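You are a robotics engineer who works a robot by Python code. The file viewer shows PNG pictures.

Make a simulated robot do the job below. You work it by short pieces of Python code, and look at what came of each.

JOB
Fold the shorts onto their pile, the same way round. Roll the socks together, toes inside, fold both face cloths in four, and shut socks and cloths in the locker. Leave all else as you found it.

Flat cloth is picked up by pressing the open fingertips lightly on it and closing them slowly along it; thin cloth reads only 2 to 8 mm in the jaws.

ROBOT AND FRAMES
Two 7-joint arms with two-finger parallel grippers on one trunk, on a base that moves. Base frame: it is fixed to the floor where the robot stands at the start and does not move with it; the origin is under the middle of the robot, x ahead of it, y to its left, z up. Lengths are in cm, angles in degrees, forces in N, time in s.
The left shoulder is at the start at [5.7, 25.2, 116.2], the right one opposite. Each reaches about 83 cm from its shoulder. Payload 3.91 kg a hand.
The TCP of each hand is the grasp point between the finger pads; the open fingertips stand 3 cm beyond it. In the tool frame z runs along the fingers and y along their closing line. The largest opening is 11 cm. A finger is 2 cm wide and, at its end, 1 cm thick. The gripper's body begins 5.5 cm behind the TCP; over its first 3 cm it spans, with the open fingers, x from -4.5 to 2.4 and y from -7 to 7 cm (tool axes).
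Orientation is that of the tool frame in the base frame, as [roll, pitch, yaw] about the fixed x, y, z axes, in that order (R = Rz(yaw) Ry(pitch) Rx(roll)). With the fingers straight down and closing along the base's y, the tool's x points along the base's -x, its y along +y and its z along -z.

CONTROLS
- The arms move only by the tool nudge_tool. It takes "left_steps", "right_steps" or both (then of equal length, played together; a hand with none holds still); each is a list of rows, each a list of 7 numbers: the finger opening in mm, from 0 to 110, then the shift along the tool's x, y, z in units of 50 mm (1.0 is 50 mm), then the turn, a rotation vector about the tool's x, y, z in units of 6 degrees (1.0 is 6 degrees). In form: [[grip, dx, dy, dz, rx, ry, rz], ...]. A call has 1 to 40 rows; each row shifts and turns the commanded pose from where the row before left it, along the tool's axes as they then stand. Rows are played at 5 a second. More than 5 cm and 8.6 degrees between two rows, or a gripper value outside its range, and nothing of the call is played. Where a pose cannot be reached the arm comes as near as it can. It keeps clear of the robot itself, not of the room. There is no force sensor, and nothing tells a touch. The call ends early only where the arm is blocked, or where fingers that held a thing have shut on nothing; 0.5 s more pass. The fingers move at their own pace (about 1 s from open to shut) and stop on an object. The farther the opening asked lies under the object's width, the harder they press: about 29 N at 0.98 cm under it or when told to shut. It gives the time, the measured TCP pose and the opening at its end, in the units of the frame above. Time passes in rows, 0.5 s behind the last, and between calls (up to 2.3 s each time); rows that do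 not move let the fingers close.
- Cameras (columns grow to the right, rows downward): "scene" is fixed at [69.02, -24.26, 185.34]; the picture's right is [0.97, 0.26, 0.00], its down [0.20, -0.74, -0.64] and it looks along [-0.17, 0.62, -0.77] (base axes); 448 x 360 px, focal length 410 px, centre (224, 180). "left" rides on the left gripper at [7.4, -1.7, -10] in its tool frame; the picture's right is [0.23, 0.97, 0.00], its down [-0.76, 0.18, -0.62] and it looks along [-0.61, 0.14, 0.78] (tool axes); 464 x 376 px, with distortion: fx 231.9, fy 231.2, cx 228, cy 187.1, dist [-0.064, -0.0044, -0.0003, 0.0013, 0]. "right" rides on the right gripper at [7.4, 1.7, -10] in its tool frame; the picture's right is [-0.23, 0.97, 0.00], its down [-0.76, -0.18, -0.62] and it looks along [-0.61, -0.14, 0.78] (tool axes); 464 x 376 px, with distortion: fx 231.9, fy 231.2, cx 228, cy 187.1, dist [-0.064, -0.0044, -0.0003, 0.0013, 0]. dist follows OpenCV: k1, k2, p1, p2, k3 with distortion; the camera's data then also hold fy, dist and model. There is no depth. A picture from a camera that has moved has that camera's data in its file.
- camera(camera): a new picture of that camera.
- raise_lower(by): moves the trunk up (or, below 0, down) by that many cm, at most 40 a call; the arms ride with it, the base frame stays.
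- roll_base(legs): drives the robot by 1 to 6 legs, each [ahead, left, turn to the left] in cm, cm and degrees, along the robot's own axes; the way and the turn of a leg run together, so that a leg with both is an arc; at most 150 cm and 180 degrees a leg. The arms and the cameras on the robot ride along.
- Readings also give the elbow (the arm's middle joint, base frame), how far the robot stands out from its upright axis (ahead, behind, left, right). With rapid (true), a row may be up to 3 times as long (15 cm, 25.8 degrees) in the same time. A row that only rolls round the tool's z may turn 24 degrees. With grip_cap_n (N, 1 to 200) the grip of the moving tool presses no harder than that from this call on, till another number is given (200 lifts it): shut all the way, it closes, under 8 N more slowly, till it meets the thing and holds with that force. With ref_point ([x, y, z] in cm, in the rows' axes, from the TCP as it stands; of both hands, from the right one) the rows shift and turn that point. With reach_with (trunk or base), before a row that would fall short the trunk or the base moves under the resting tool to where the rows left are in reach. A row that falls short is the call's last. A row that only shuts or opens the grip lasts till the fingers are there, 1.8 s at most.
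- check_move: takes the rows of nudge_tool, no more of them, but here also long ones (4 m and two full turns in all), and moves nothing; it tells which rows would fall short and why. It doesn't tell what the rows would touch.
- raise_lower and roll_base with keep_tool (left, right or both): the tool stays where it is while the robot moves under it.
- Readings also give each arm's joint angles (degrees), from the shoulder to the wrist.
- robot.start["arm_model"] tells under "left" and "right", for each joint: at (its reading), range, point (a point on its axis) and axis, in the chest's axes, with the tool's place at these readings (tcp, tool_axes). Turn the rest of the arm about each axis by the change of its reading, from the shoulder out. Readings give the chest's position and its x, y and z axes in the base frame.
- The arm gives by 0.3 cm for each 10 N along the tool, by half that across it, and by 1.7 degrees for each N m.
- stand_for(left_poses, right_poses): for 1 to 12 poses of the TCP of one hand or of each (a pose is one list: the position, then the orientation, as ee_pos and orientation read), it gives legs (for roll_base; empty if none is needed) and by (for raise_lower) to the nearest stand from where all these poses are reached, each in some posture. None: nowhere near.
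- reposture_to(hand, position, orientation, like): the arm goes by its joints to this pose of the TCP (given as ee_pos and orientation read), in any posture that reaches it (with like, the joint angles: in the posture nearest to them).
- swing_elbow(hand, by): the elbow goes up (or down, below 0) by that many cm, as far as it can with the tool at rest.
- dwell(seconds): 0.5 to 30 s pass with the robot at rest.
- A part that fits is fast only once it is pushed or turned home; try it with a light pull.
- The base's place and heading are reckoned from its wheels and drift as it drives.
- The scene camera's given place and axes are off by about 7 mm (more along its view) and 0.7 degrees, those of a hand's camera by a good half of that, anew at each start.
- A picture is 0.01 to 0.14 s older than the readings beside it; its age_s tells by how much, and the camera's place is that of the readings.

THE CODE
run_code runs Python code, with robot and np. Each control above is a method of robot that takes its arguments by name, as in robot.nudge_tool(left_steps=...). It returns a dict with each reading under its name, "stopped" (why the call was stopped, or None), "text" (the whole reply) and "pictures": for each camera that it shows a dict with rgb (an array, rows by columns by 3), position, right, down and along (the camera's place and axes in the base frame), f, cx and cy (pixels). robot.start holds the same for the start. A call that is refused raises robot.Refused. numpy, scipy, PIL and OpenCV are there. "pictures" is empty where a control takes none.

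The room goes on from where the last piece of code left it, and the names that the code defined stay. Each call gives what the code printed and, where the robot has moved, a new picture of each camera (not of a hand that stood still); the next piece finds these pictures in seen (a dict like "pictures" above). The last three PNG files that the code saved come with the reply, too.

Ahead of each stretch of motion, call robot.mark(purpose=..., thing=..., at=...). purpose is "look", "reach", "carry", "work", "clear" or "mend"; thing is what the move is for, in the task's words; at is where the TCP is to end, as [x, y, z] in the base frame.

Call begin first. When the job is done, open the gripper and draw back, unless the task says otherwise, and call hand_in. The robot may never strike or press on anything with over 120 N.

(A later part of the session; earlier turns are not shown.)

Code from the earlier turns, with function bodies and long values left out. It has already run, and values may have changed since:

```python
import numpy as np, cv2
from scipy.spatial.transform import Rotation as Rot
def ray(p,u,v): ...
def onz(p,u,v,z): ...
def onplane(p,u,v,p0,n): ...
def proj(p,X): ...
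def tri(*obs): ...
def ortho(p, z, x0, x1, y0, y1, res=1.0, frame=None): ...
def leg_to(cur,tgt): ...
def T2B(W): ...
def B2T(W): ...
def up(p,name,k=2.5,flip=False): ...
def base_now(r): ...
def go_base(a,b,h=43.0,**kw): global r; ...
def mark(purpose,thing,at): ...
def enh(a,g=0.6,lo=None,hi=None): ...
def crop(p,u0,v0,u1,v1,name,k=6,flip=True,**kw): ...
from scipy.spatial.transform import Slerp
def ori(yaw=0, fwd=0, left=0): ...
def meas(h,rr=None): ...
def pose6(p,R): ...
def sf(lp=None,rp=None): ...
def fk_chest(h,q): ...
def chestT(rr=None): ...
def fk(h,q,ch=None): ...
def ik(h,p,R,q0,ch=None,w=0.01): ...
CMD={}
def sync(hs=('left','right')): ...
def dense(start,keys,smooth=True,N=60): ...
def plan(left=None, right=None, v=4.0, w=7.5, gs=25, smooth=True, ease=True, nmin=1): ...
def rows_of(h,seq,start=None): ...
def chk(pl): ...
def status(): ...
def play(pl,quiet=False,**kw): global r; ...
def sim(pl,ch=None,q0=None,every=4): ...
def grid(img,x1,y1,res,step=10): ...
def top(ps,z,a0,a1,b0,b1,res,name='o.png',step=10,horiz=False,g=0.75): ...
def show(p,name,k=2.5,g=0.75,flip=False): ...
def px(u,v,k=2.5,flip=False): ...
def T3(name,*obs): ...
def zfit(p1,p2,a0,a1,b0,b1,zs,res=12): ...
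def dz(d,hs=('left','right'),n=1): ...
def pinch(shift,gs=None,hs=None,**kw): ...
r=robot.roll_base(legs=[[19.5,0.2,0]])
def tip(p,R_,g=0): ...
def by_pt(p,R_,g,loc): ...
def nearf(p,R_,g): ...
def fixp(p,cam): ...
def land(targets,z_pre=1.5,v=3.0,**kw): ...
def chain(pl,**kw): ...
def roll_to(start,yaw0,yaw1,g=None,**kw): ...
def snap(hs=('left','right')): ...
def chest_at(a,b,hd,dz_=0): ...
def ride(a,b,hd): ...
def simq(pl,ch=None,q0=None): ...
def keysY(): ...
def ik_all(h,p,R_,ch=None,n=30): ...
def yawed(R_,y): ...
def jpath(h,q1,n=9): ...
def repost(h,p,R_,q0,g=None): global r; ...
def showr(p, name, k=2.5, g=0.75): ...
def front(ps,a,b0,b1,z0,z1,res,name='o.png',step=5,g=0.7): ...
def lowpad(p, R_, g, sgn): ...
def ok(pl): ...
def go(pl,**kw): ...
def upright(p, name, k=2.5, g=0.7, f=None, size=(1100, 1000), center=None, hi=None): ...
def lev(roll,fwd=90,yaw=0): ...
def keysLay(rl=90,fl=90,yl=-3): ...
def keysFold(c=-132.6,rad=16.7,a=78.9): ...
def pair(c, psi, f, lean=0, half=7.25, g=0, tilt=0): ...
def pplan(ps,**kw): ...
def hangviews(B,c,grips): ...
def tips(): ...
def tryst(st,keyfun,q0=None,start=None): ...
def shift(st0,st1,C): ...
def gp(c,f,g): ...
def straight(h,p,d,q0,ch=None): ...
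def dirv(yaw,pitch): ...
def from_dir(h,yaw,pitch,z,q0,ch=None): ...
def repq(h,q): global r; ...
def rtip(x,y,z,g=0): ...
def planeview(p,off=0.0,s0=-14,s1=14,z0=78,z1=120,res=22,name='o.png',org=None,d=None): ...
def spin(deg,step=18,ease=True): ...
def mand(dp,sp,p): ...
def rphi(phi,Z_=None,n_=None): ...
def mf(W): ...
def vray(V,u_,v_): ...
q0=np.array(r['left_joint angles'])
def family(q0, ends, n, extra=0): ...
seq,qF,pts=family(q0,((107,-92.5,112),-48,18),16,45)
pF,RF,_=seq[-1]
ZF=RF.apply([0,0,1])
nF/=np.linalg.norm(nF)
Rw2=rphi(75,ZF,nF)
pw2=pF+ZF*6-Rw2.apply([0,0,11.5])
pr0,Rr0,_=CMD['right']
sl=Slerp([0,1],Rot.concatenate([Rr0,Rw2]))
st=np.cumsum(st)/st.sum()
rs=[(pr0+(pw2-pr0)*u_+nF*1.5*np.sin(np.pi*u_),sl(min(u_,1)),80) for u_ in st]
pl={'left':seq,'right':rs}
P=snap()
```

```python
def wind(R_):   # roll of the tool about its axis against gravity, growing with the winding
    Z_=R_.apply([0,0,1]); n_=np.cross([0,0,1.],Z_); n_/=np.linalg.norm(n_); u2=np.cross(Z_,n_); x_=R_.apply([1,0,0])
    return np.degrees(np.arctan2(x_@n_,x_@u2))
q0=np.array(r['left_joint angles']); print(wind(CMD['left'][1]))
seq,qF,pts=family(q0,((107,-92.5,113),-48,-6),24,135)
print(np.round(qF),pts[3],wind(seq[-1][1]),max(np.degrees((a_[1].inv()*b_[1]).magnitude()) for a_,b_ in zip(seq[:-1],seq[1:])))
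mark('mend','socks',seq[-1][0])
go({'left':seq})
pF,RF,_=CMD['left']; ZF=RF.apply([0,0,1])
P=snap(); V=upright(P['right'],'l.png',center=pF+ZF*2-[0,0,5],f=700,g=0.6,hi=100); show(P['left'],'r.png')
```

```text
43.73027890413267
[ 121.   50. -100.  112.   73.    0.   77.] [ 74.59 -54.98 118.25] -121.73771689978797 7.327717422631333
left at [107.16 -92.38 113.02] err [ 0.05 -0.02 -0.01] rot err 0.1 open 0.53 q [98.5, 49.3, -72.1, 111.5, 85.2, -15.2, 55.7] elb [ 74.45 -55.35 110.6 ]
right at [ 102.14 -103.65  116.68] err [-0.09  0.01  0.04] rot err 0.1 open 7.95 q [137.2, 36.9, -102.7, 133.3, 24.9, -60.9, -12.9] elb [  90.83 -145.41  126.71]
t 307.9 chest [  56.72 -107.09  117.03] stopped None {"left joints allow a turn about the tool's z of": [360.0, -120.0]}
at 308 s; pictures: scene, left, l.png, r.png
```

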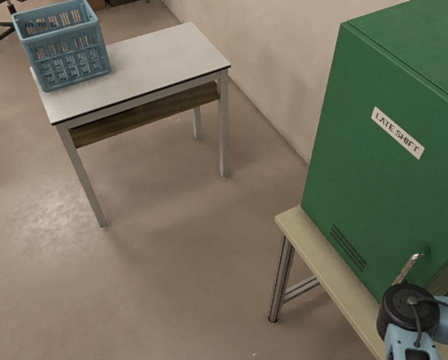

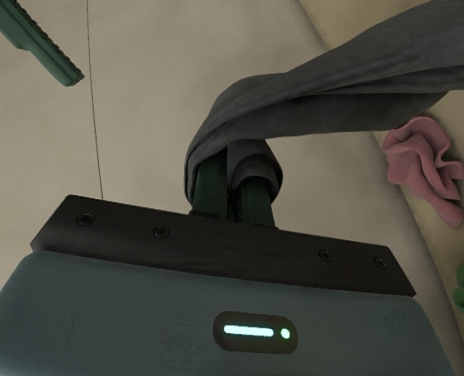

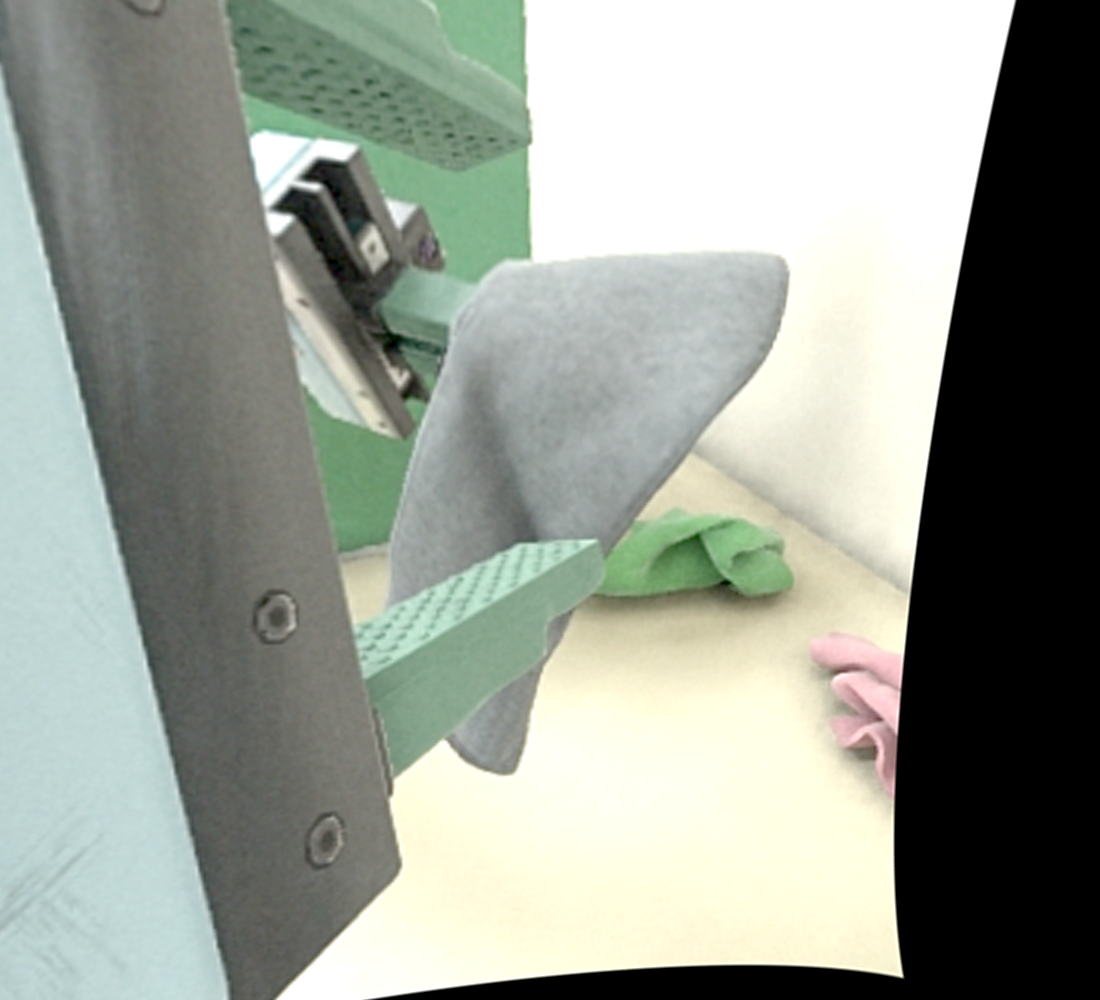

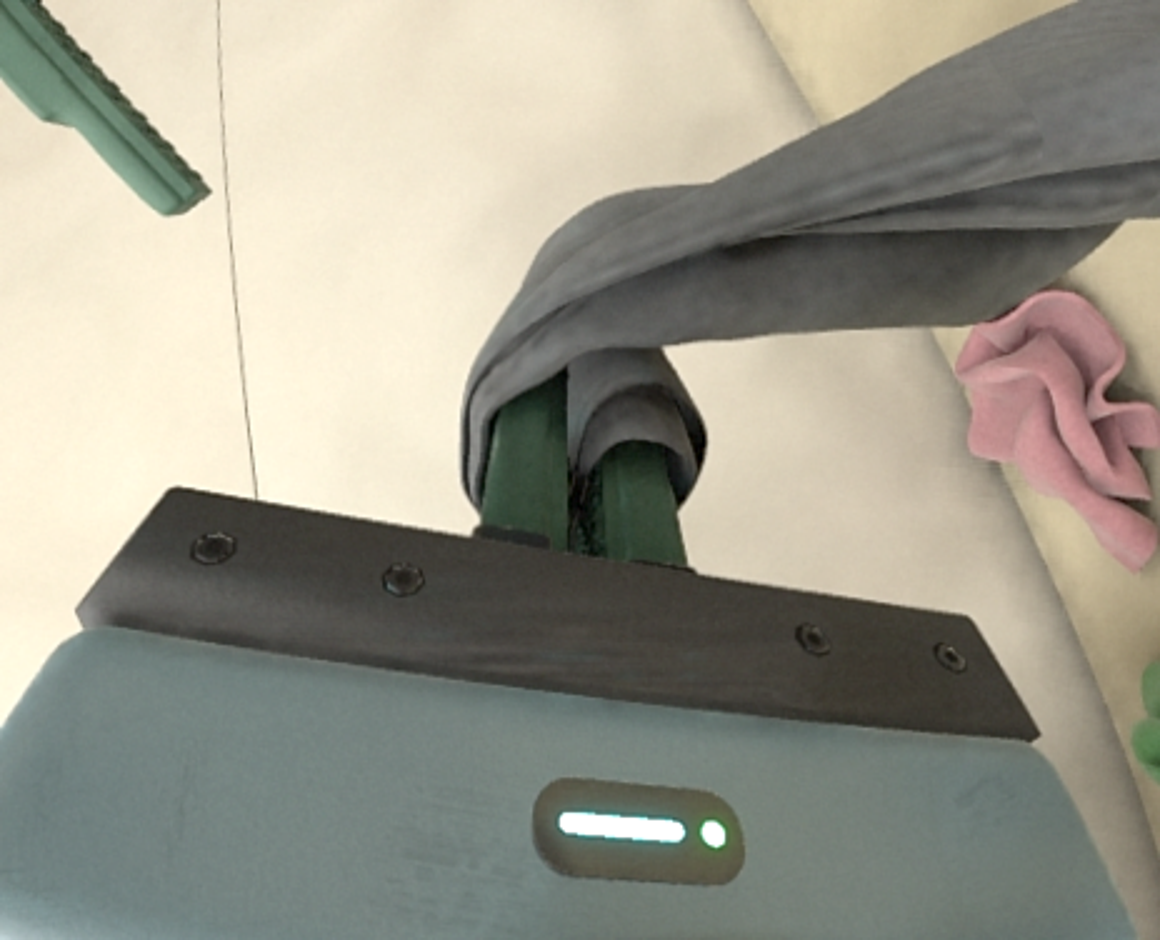

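```python
mark('work','socks',pF)
go(spin(85,step=14))
P=snap(); V=upright(P['right'],'l.png',center=pF+ZF*2-[0,0,5],f=700,g=0.6,hi=100); show(P['left'],'r.png')
```

```text
left at [107.18 -92.36 113.05] err [0.07 0.   0.02] rot err 0.3 open 0.5 q [94.0, 48.1, -66.3, 111.3, 85.6, -18.8, 138.4] elb [ 74.46 -55.77 109.  ]
right at [ 102.14 -103.65  116.68] err [-0.09  0.01  0.04] rot err 0.1 open 7.95 q [137.2, 36.9, -102.7, 133.3, 24.8, -60.9, -12.9] elb [  90.83 -145.41  126.71]
t 310.4 chest [  56.72 -107.09  117.04] stopped None {"left joints allow a turn about the tool's z of": [360.0, -30.0]}
at 312 s; pictures: scene, left, l.png, r.png
```

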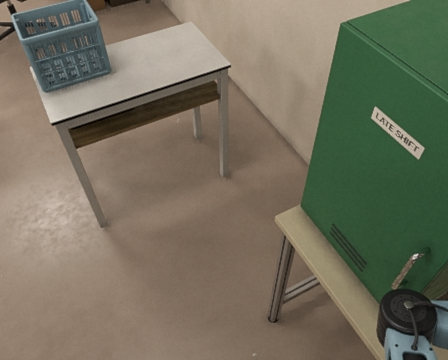

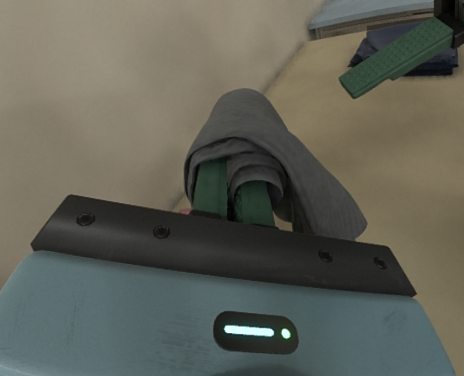

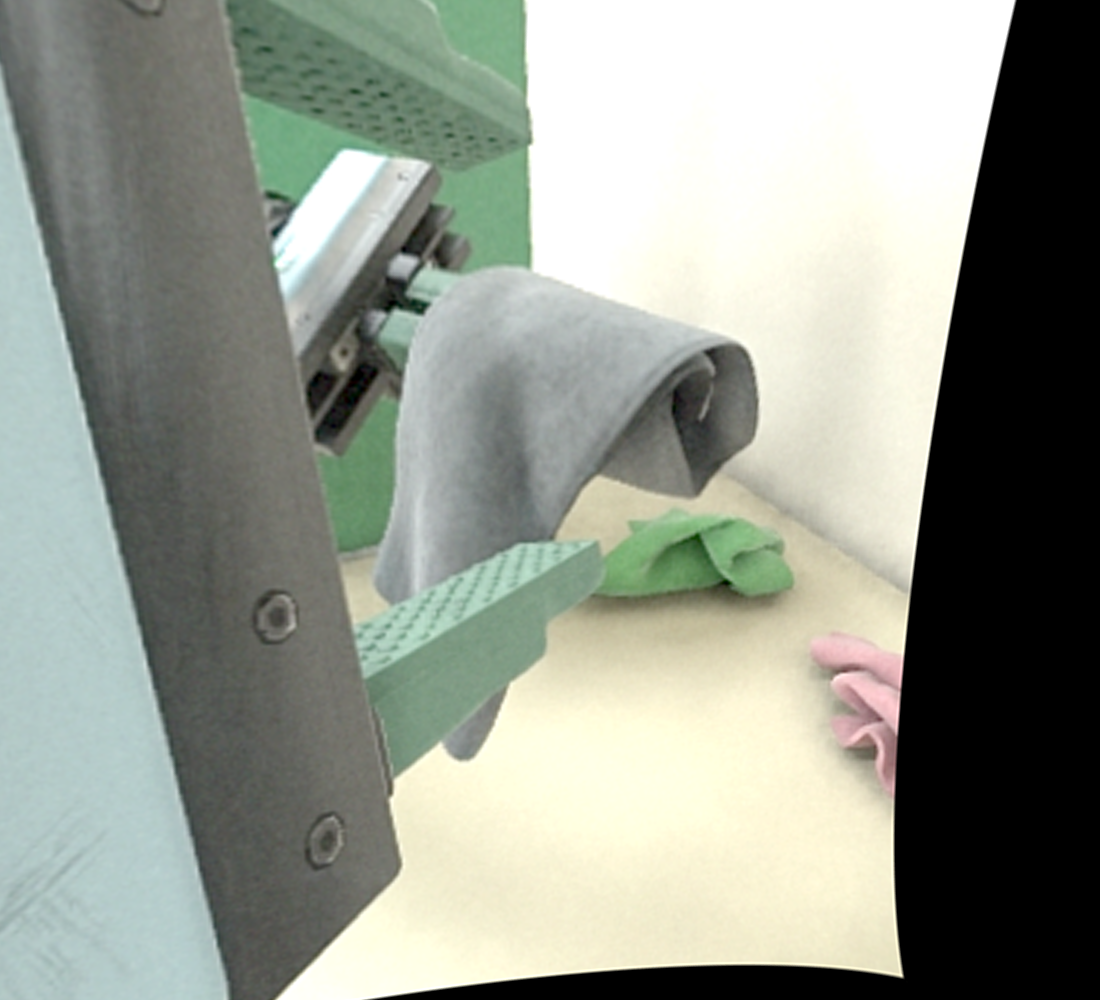

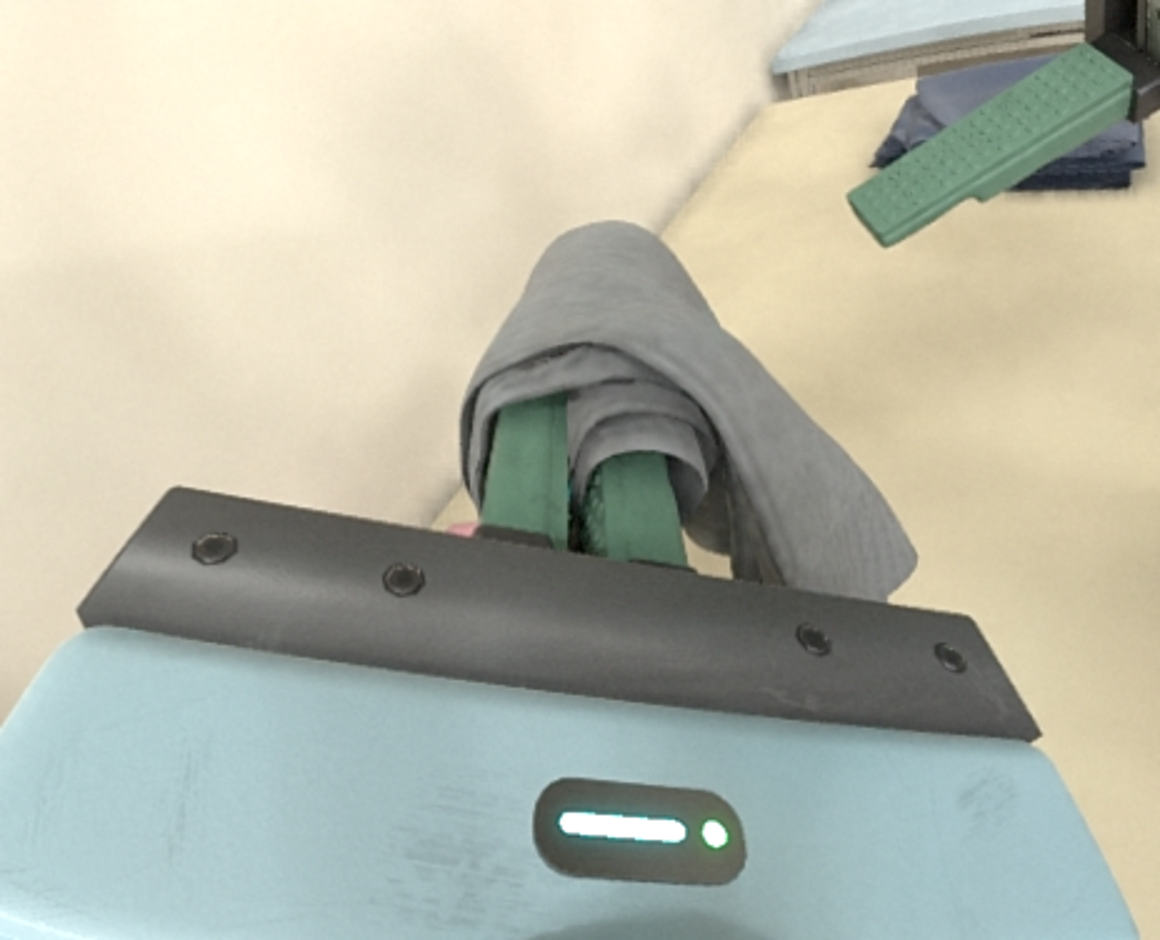

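```python
pM,RM,_=CMD['left']; Ze=RM.apply([0,0,1]); nH=np.cross([0,0,1.],Ze); nH/=np.linalg.norm(nH); upv=np.cross(Ze,nH)
q0=np.array(r['left_joint angles'])
for tgt,pit in [((107.5,-92,113),-6),((108,-91.5,111),-6),((108,-91.5,109),-6)]:
    qq,pp,Rm,pts=straight('left',np.array(tgt,float),dirv(-47,pit),q0); qq[4]=161; qq[6]=169
    print(np.round(qq),pts[3],wind(Rot.from_matrix(fk('left',qq)[1])),wind(RM))
    print([mf(fk('left',q0+(qq-q0)*u_)[0]) for u_ in np.linspace(0,1,6)])
print(mf(CMD['right'][0]))
```

```text
[ 120.   50. -100.  111.  161.    0.  169.] [ 74.55 -54.96 118.25] 58.0896480319878 -36.73771689978795
[array([ 0.1,  0. , -0. ]), array([ 0.5, -1.6,  0.3]), array([ 0.6, -2.3,  0.6]), array([ 0.6, -2.1,  0.7]), array([ 0.4, -1. ,  0.6]), array([-0.1,  0.7, -0. ])]
[115.  51. -97. 110. 161.   0. 169.] [ 74.57 -54.9  116.19] 61.58740917576051 -36.73771689978795
[array([ 0.1,  0. , -0. ]), array([ 0.4, -1.4, -0.1]), array([ 0.6, -1.8, -0.2]), array([ 0.6, -1.5, -0.4]), array([ 0.4, -0.3, -1. ]), array([ 0. ,  1.4, -2. ])]
[110.  51. -94. 109. 161.   0. 169.] [ 74.52 -54.94 114.17] 65.08860267467053 -36.73771689978795
[array([ 0.1,  0. , -0. ]), array([ 0.4, -1.2, -0.5]), array([ 0.6, -1.7, -0.9]), array([ 0.6, -1.3, -1.5]), array([ 0.6, -0.2, -2.5]), array([ 0.3,  1.4, -4. ])]
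[  5.6 -10.8   4.2]
at 312 s; pictures: none, as the robot has not moved
```

```python
repq('left',qq); status(); sync(('left',))
pM,RM,_=CMD['left']; Ze=RM.apply([0,0,1]); nH=np.cross([0,0,1.],Ze); nH/=np.linalg.norm(nH); upv=np.cross(Ze,nH)
P=snap(); V=upright(P['right'],'l.png',center=pM+Ze*2-[0,0,3],f=900,g=0.6,hi=100); show(P['left'],'r.png'); planeview(P['right'],-2.5,z0=90)
```

```text
stopped None
left at [108.05 -91.36 109.01] err [-0.04  0.02  0.02] rot err 0.1 open 0.5 q [110.0, 50.7, -93.9, 109.5, 164.9, 0.0, 165.2] elb [ 74.45 -54.93 114.3 ]
right at [ 102.13 -103.66  116.69] err [-0.1  -0.    0.05] rot err 0.1 open 7.95 q [137.2, 36.9, -102.7, 133.3, 24.8, -60.9, -12.9] elb [  90.83 -145.41  126.71]
t 314.5 chest [  56.71 -107.09  117.07] stopped None {}
at 315 s; pictures: scene, left, l.png, r.png, o.png
```

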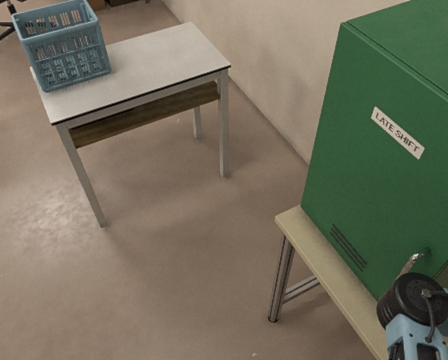

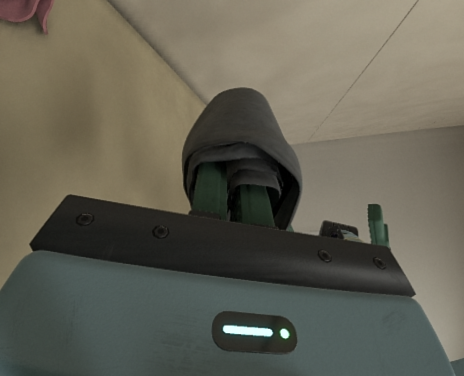

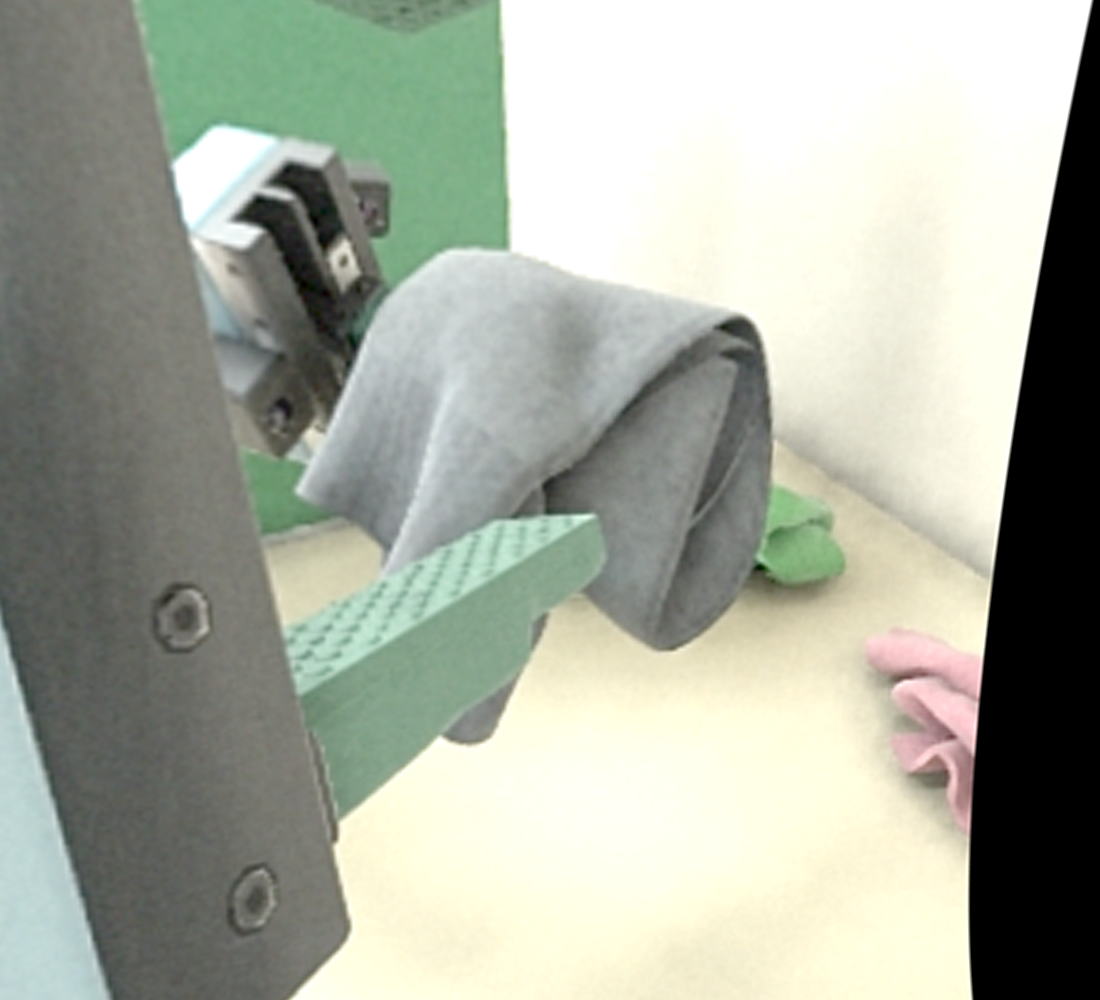

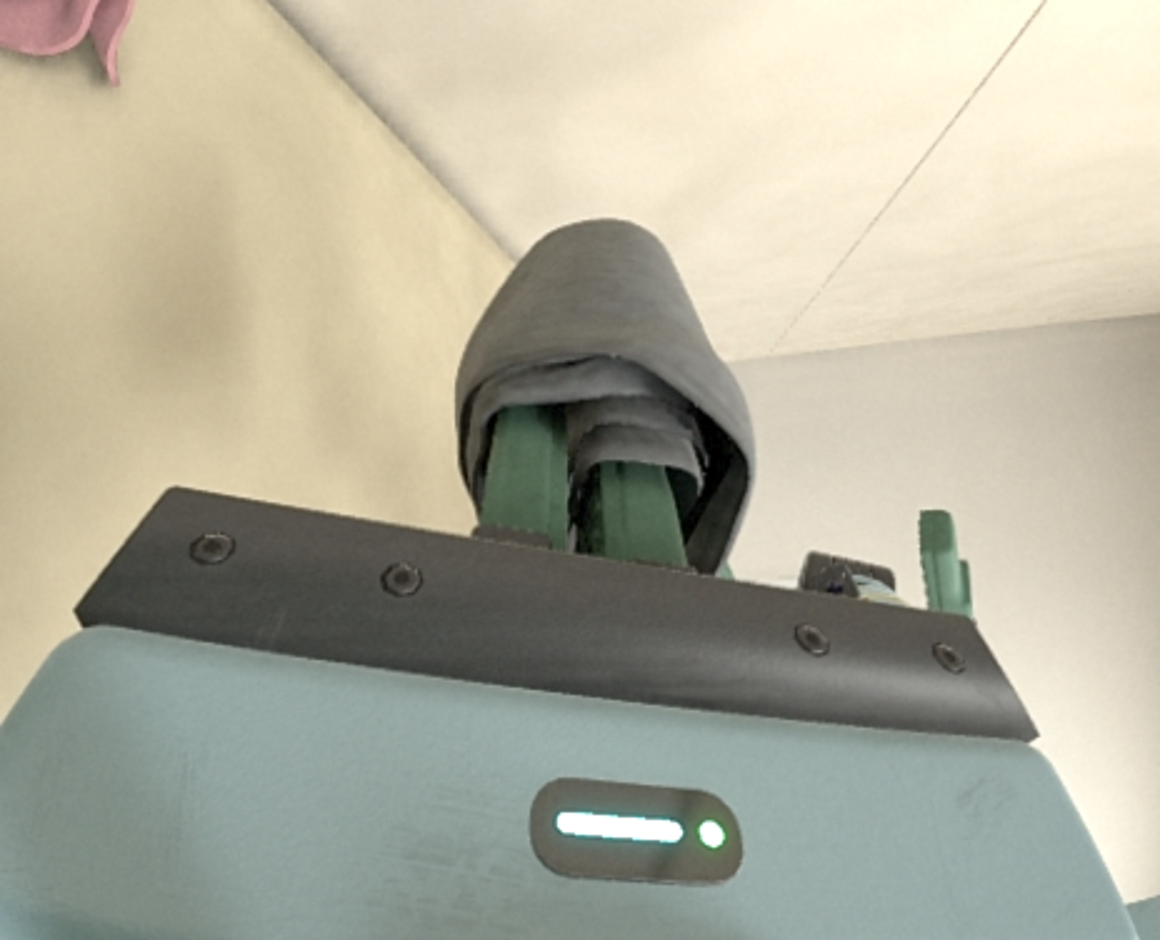

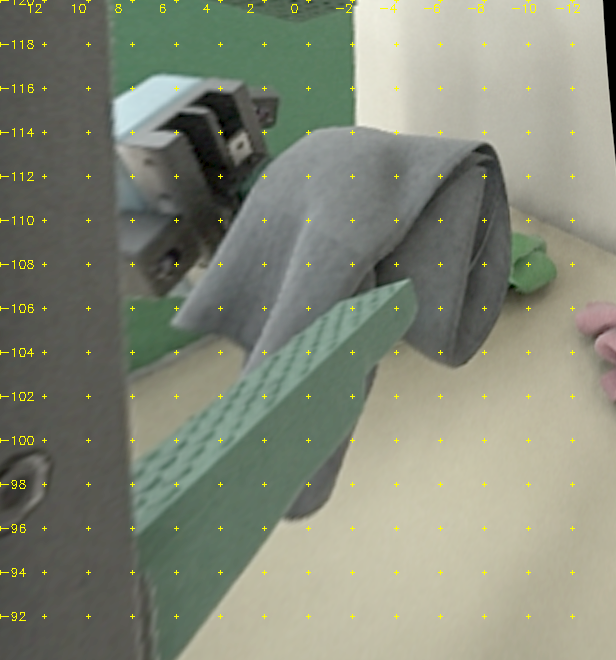

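```python
def mp(s_,n_,u_): return pM+Ze*s_+nH*n_+upv*u_
Rt=rphi(98,Ze,nH)
pl=plan(right=[(mp(5.3,-8.5,-1.2),rphi(95,Ze,nH),108),(mp(5.1,-3,-0.9),Rt,108)],v=2.4,w=6)
sim(pl,every=2)
mark('reach','socks',mp(5,1,-0.5))
go(pl)
P=snap(); V=upright(P['right'],'l.png',center=pM+Ze*4-[0,0,2],f=600,g=0.6,hi=100); show(P['left'],'r.png')
```

```text
right 0 [ 102.24 -103.6   115.49] [ 134.   37. -103.  134.   20.  -62.  -10.] e 0.0 0.0 elb [  91.32 -145.45  125.15]
right 2 [ 102.75 -102.92  110.96] [ 121.   37. -103.  133.   -0.  -64.    0.] e 0.0 0.0 elb [  92.75 -144.98  118.77]
right 4 [ 103.92 -101.59  107.8 ] [ 109.   34. -102.  128.  -18.  -64.   12.] e 0.0 0.0 elb [  93.2  -143.74  113.1 ]
right 6 [106.23 -99.33 107.31] [ 105.   30. -100.  119.  -27.  -63.   19.] e 0.0 0.0 elb [  93.66 -141.41  110.65]
right 8 [108.88 -97.11 107.6 ] [104.  26. -99. 112. -28. -60.  21.] e 0.0 0.0 elb [  94.24 -139.17  110.5 ]
left at [108.06 -91.36 109.  ] err [ 0.01 -0.01 -0.01] rot err 0.1 open 0.5 q [110.4, 50.7, -94.0, 109.5, 164.9, 0.0, 165.3] elb [ 74.59 -54.9  114.3 ]
right at [108.85 -97.05 107.6 ] err [-0.02  0.06  0.  ] rot err 0.3 open 10.75 q [104.4, 26.1, -98.8, 111.8, -28.1, -59.3, 20.8] elb [  94.29 -139.21  110.31]
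t 317.6 chest [  56.75 -107.08  116.95] stopped None {"right joints allow a turn about the tool's z of": [250.0, -240.0]}
at 318 s; pictures: scene, right, l.png, r.png
```

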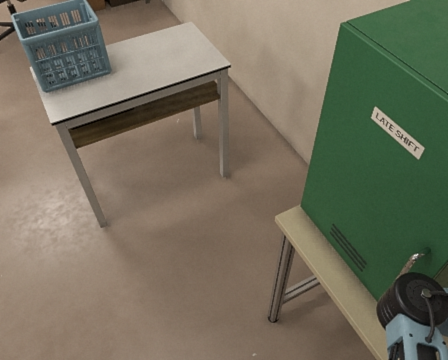

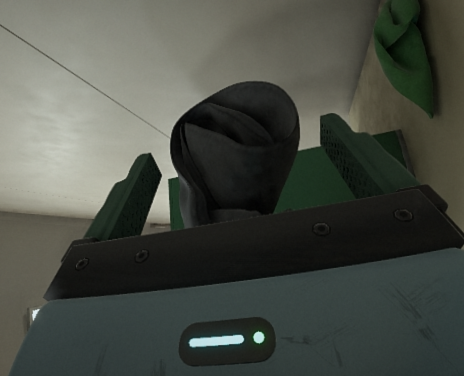

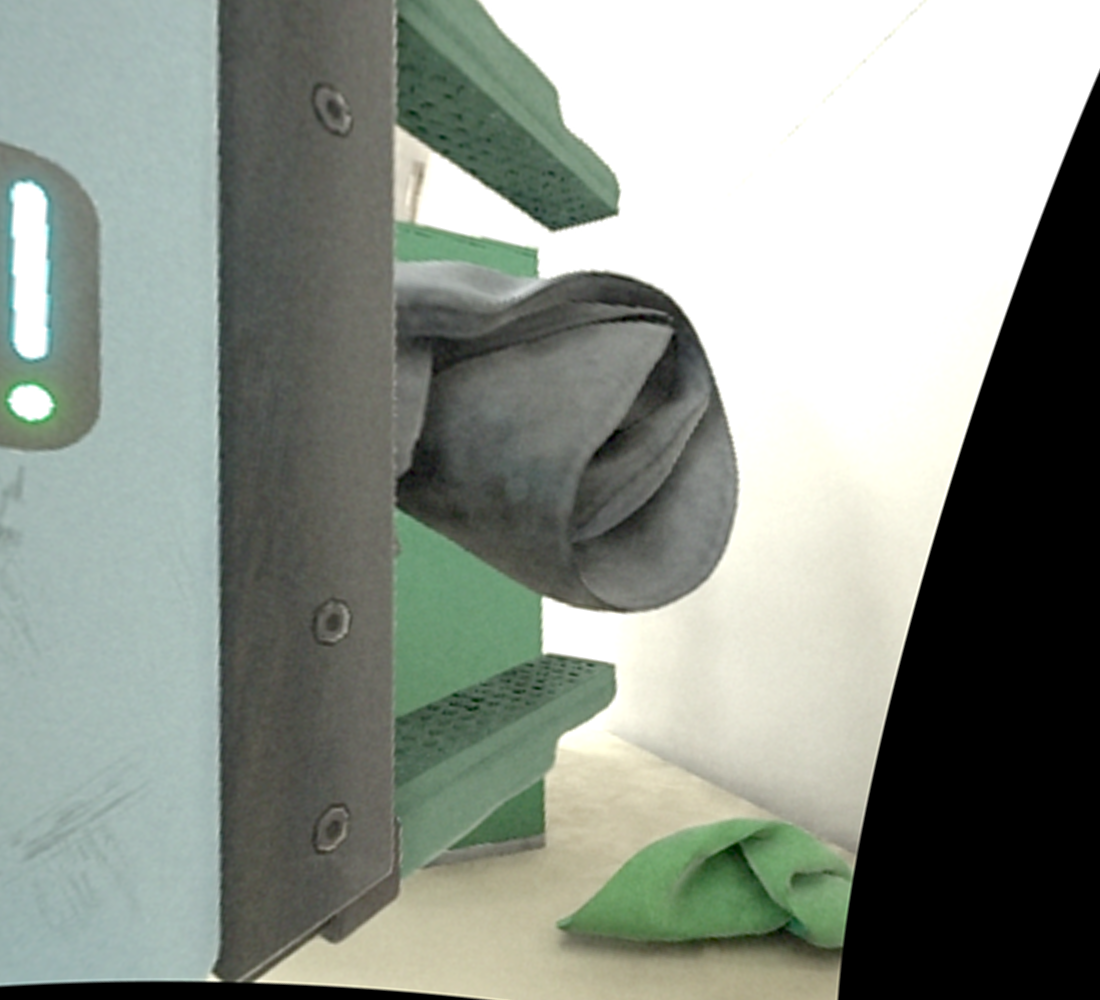

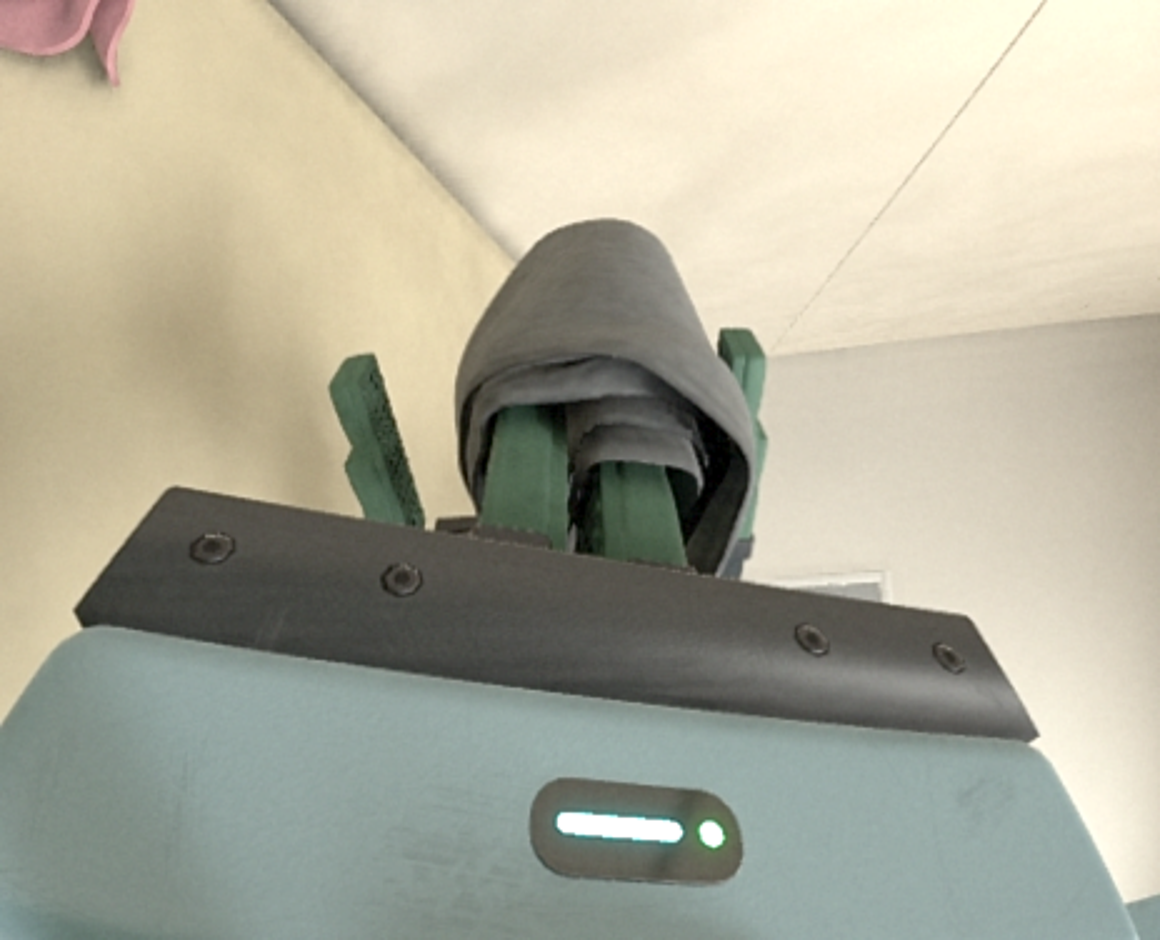

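```python
seq=[(mp(5.0,-1.6,-0.7),Rt,100),(mp(4.8,-0.2,-0.5),Rt,88),(mp(4.7,0.6,-0.4),Rt,74)]+[(mp(4.7,0.7+0.02*i,-0.3+0.04*i),Rt,g) for i,g in enumerate([62,50,40,30,20,10,0])]
seq+=[seq[-1]]
play({'right':seq},grip_cap_n=14)
P=snap(); V=upright(P['right'],'l.png',center=pM+Ze*4-[0,0,2],f=600,g=0.6,hi=100); show(P['left'],'r.png')
```

```text
left at [108.02 -91.16 108.81] err [-0.04  0.2  -0.2 ] rot err 0.5 open 0.5 q [110.3, 50.9, -94.5, 109.5, 165.0, 0.1, 165.5] elb [ 74.37 -54.86 114.5 ]
right at [111.81 -94.68 108.76] err [ 0.17 -0.23  0.29] rot err 0.6 open 1.88 q [105.1, 21.8, -97.2, 103.4, -27.0, -55.5, 22.1] elb [  94.76 -136.64  110.9 ]
t 323.8 chest [  56.7  -107.09  117.09] stopped None {"right joints allow a turn about the tool's z of": [230.0, -240.0]}
at 324 s; pictures: scene, right, l.png, r.png
```

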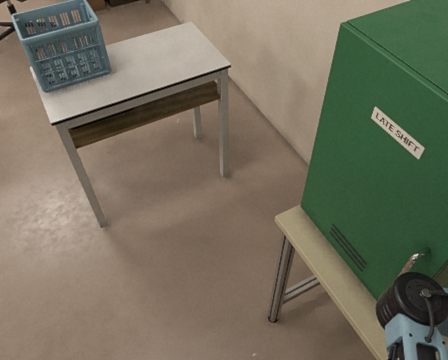

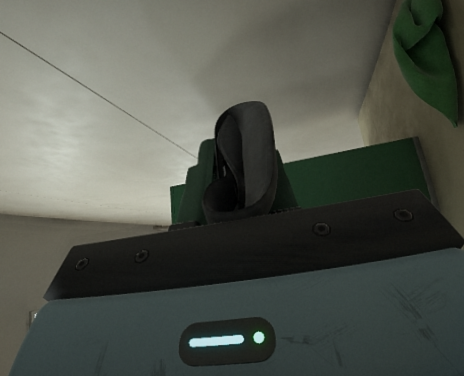

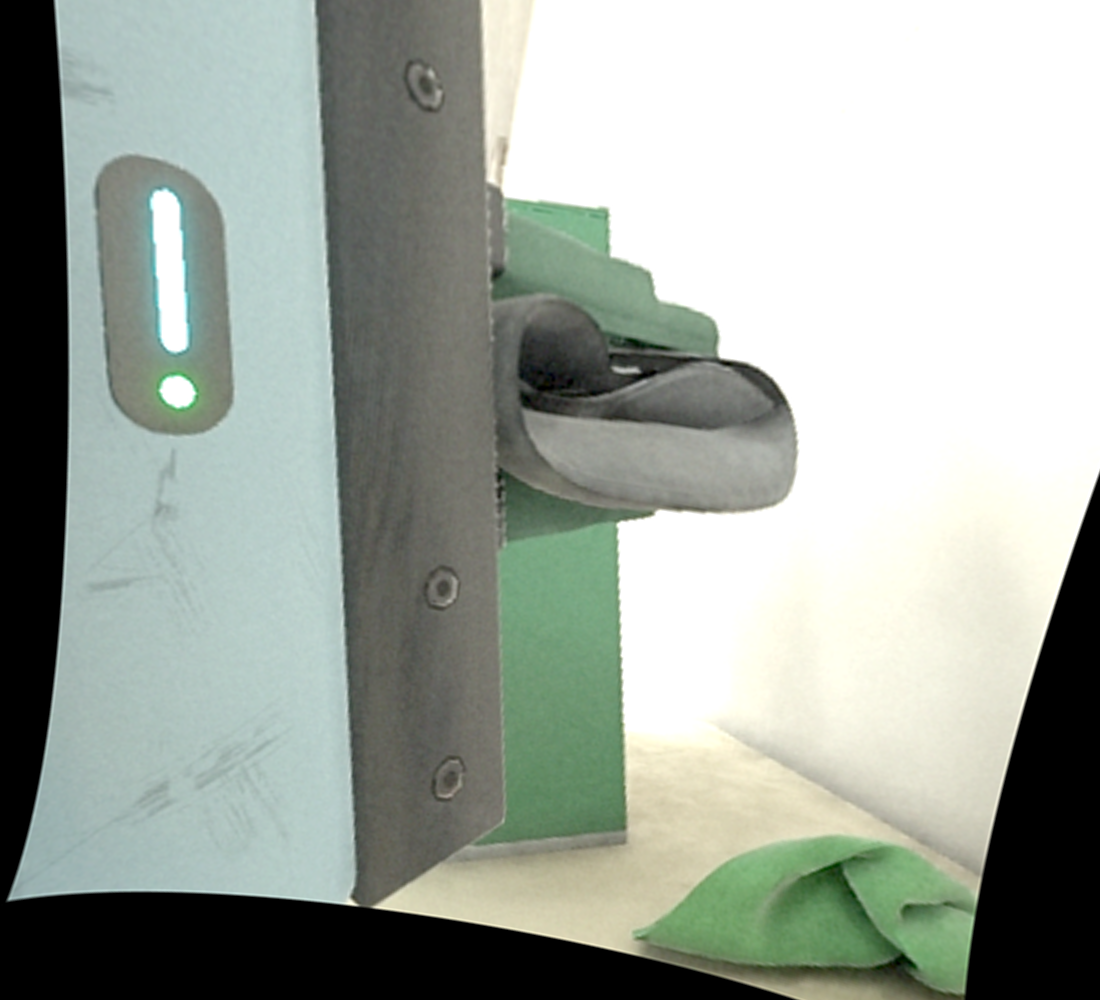

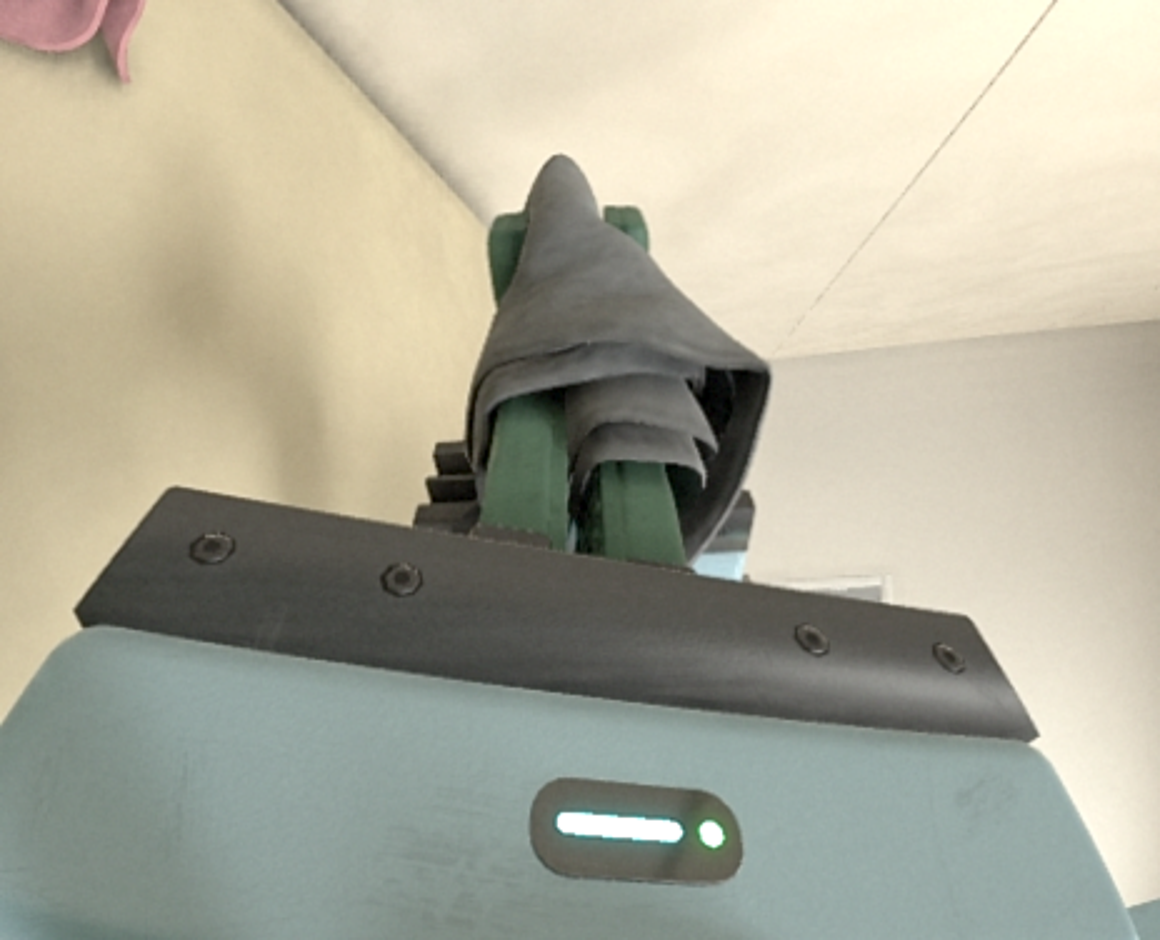

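```python
pr=CMD['right'][0]
mark('carry','socks',pr+Ze*7)
ss=[0,0,0.1,0.5,1.2,2.0,3.0]
pl={'left':[(pM,RM,13)]*len(ss),'right':[(pr+Ze*s_+upv*0.25,Rt,0) for s_ in ss]}
play(pl)
P=snap(); V=upright(P['right'],'l.png',center=pM+Ze*6-[0,0,2],f=600,g=0.6,hi=100); show(P['left'],'r.png')
```

```text
left at [108.04 -91.37 108.99] err [-0.01 -0.01 -0.02] rot err 0.2 open 1.29 q [110.0, 50.6, -93.9, 109.6, 164.9, 0.4, 165.3] elb [ 74.51 -54.99 114.31]
right at [113.55 -96.8  108.45] err [ 0.01 -0.01  0.03] rot err 0.2 open 1.29 q [105.9, 25.1, -97.8, 102.9, -28.0, -51.9, 24.2] elb [  94.48 -138.56  111.18]
t 325.7 chest [  56.72 -107.09  117.04] stopped None {"left joints allow a turn about the tool's z of": [360.0, 0.0], "right joints allow a turn about the tool's z of": [250.0, -240.0]}
at 327 s; pictures: scene, right, left, l.png, r.png
```

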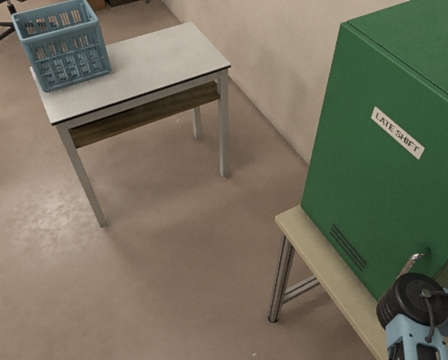

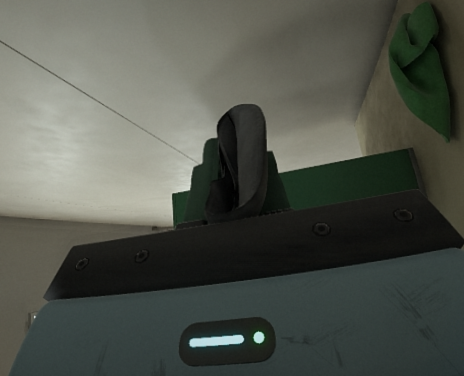

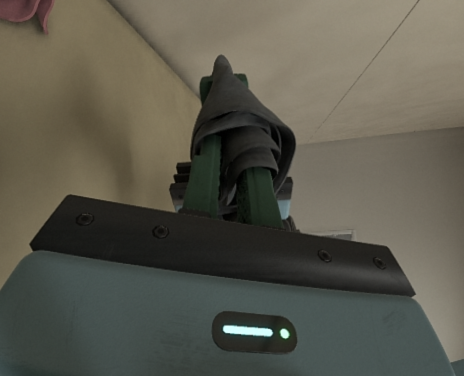

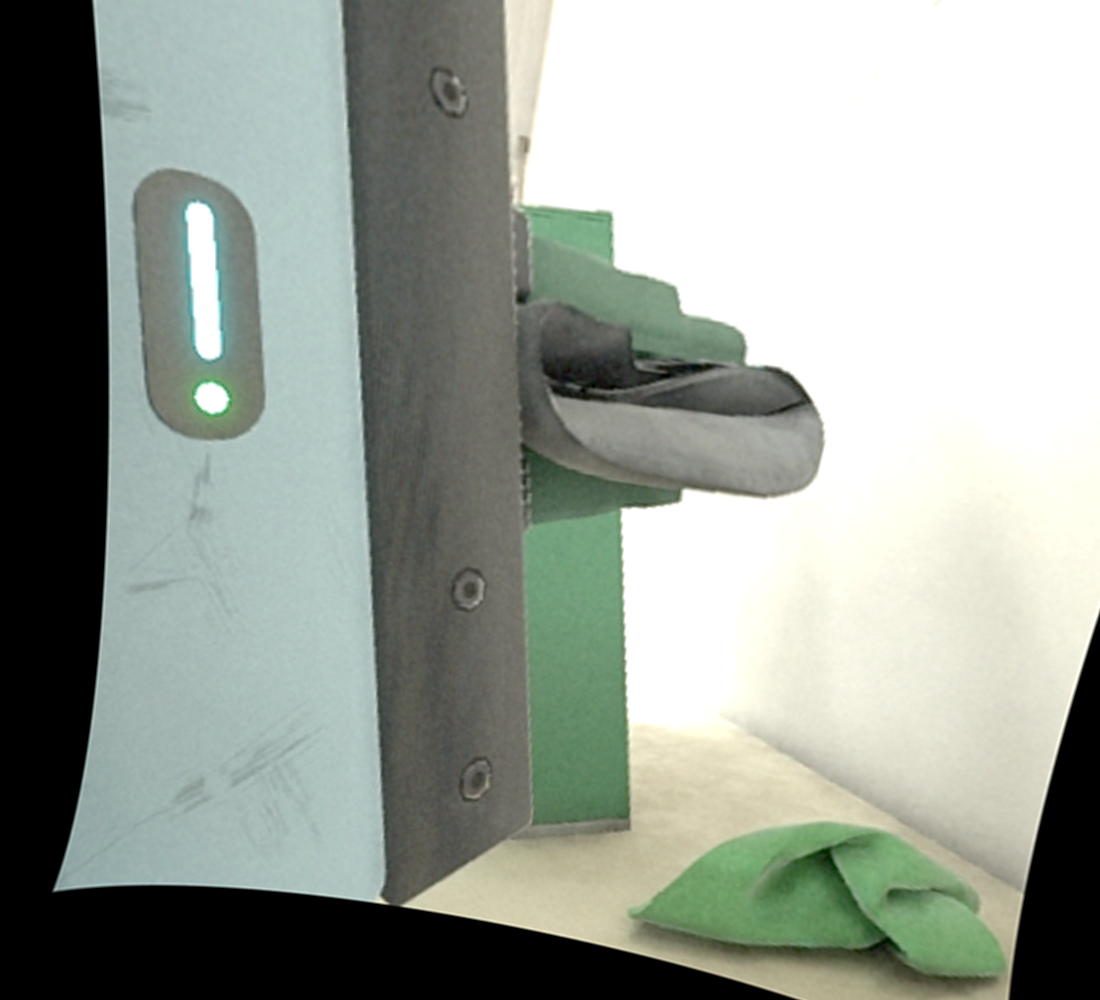

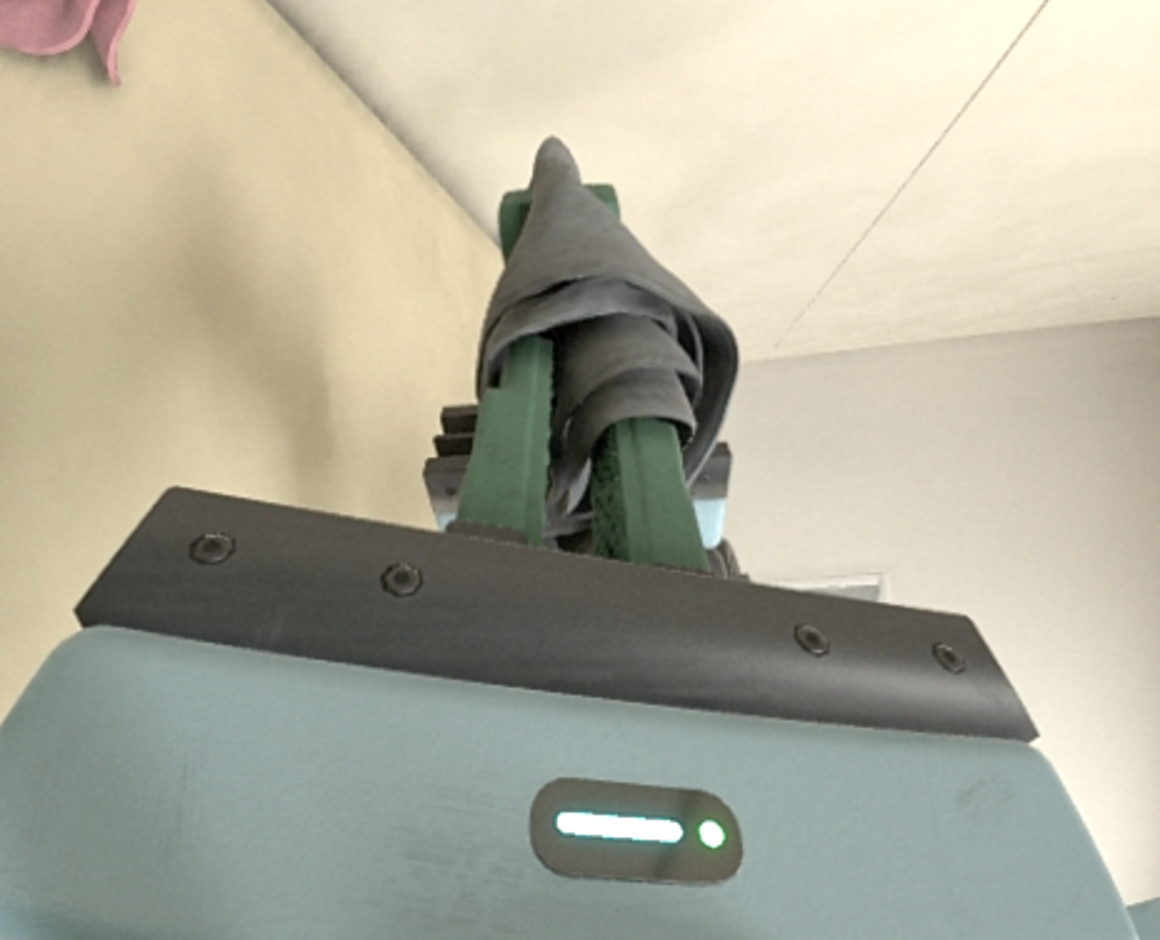

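```python
Rp_=Rot.from_rotvec(nH*np.radians(14))
pl=plan(right=[(pr+Ze*6.5+upv*0.2,Rt,0),(pr+Ze*12-upv*3.0,Rp_*Rt,0)],v=1.4,w=4)
go(pl)
P=snap(); V=upright(P['left'],'l.png',center=pr+Ze*7-[0,0,2],f=700,g=0.6,hi=100); show(P['left'],'r.png')
```

```text
left at [108.03 -91.33 108.98] err [-0.02  0.02 -0.03] rot err 0.2 open 1.29 q [109.8, 50.7, -93.8, 109.6, 164.8, 0.3, 165.3] elb [ 74.45 -54.93 114.29]
right at [ 119.07 -103.52  104.35] err [ 0.08 -0.04  0.07] rot err 0.1 open 1.29 q [96.7, 32.5, -91.0, 96.0, -38.9, -40.0, 43.3] elb [  92.38 -142.87  107.31]
t 332.1 chest [  56.71 -107.09  117.07] stopped None {"right joints allow a turn about the tool's z of": [280.0, -260.0]}
at 332 s; pictures: scene, right, l.png, r.png
```

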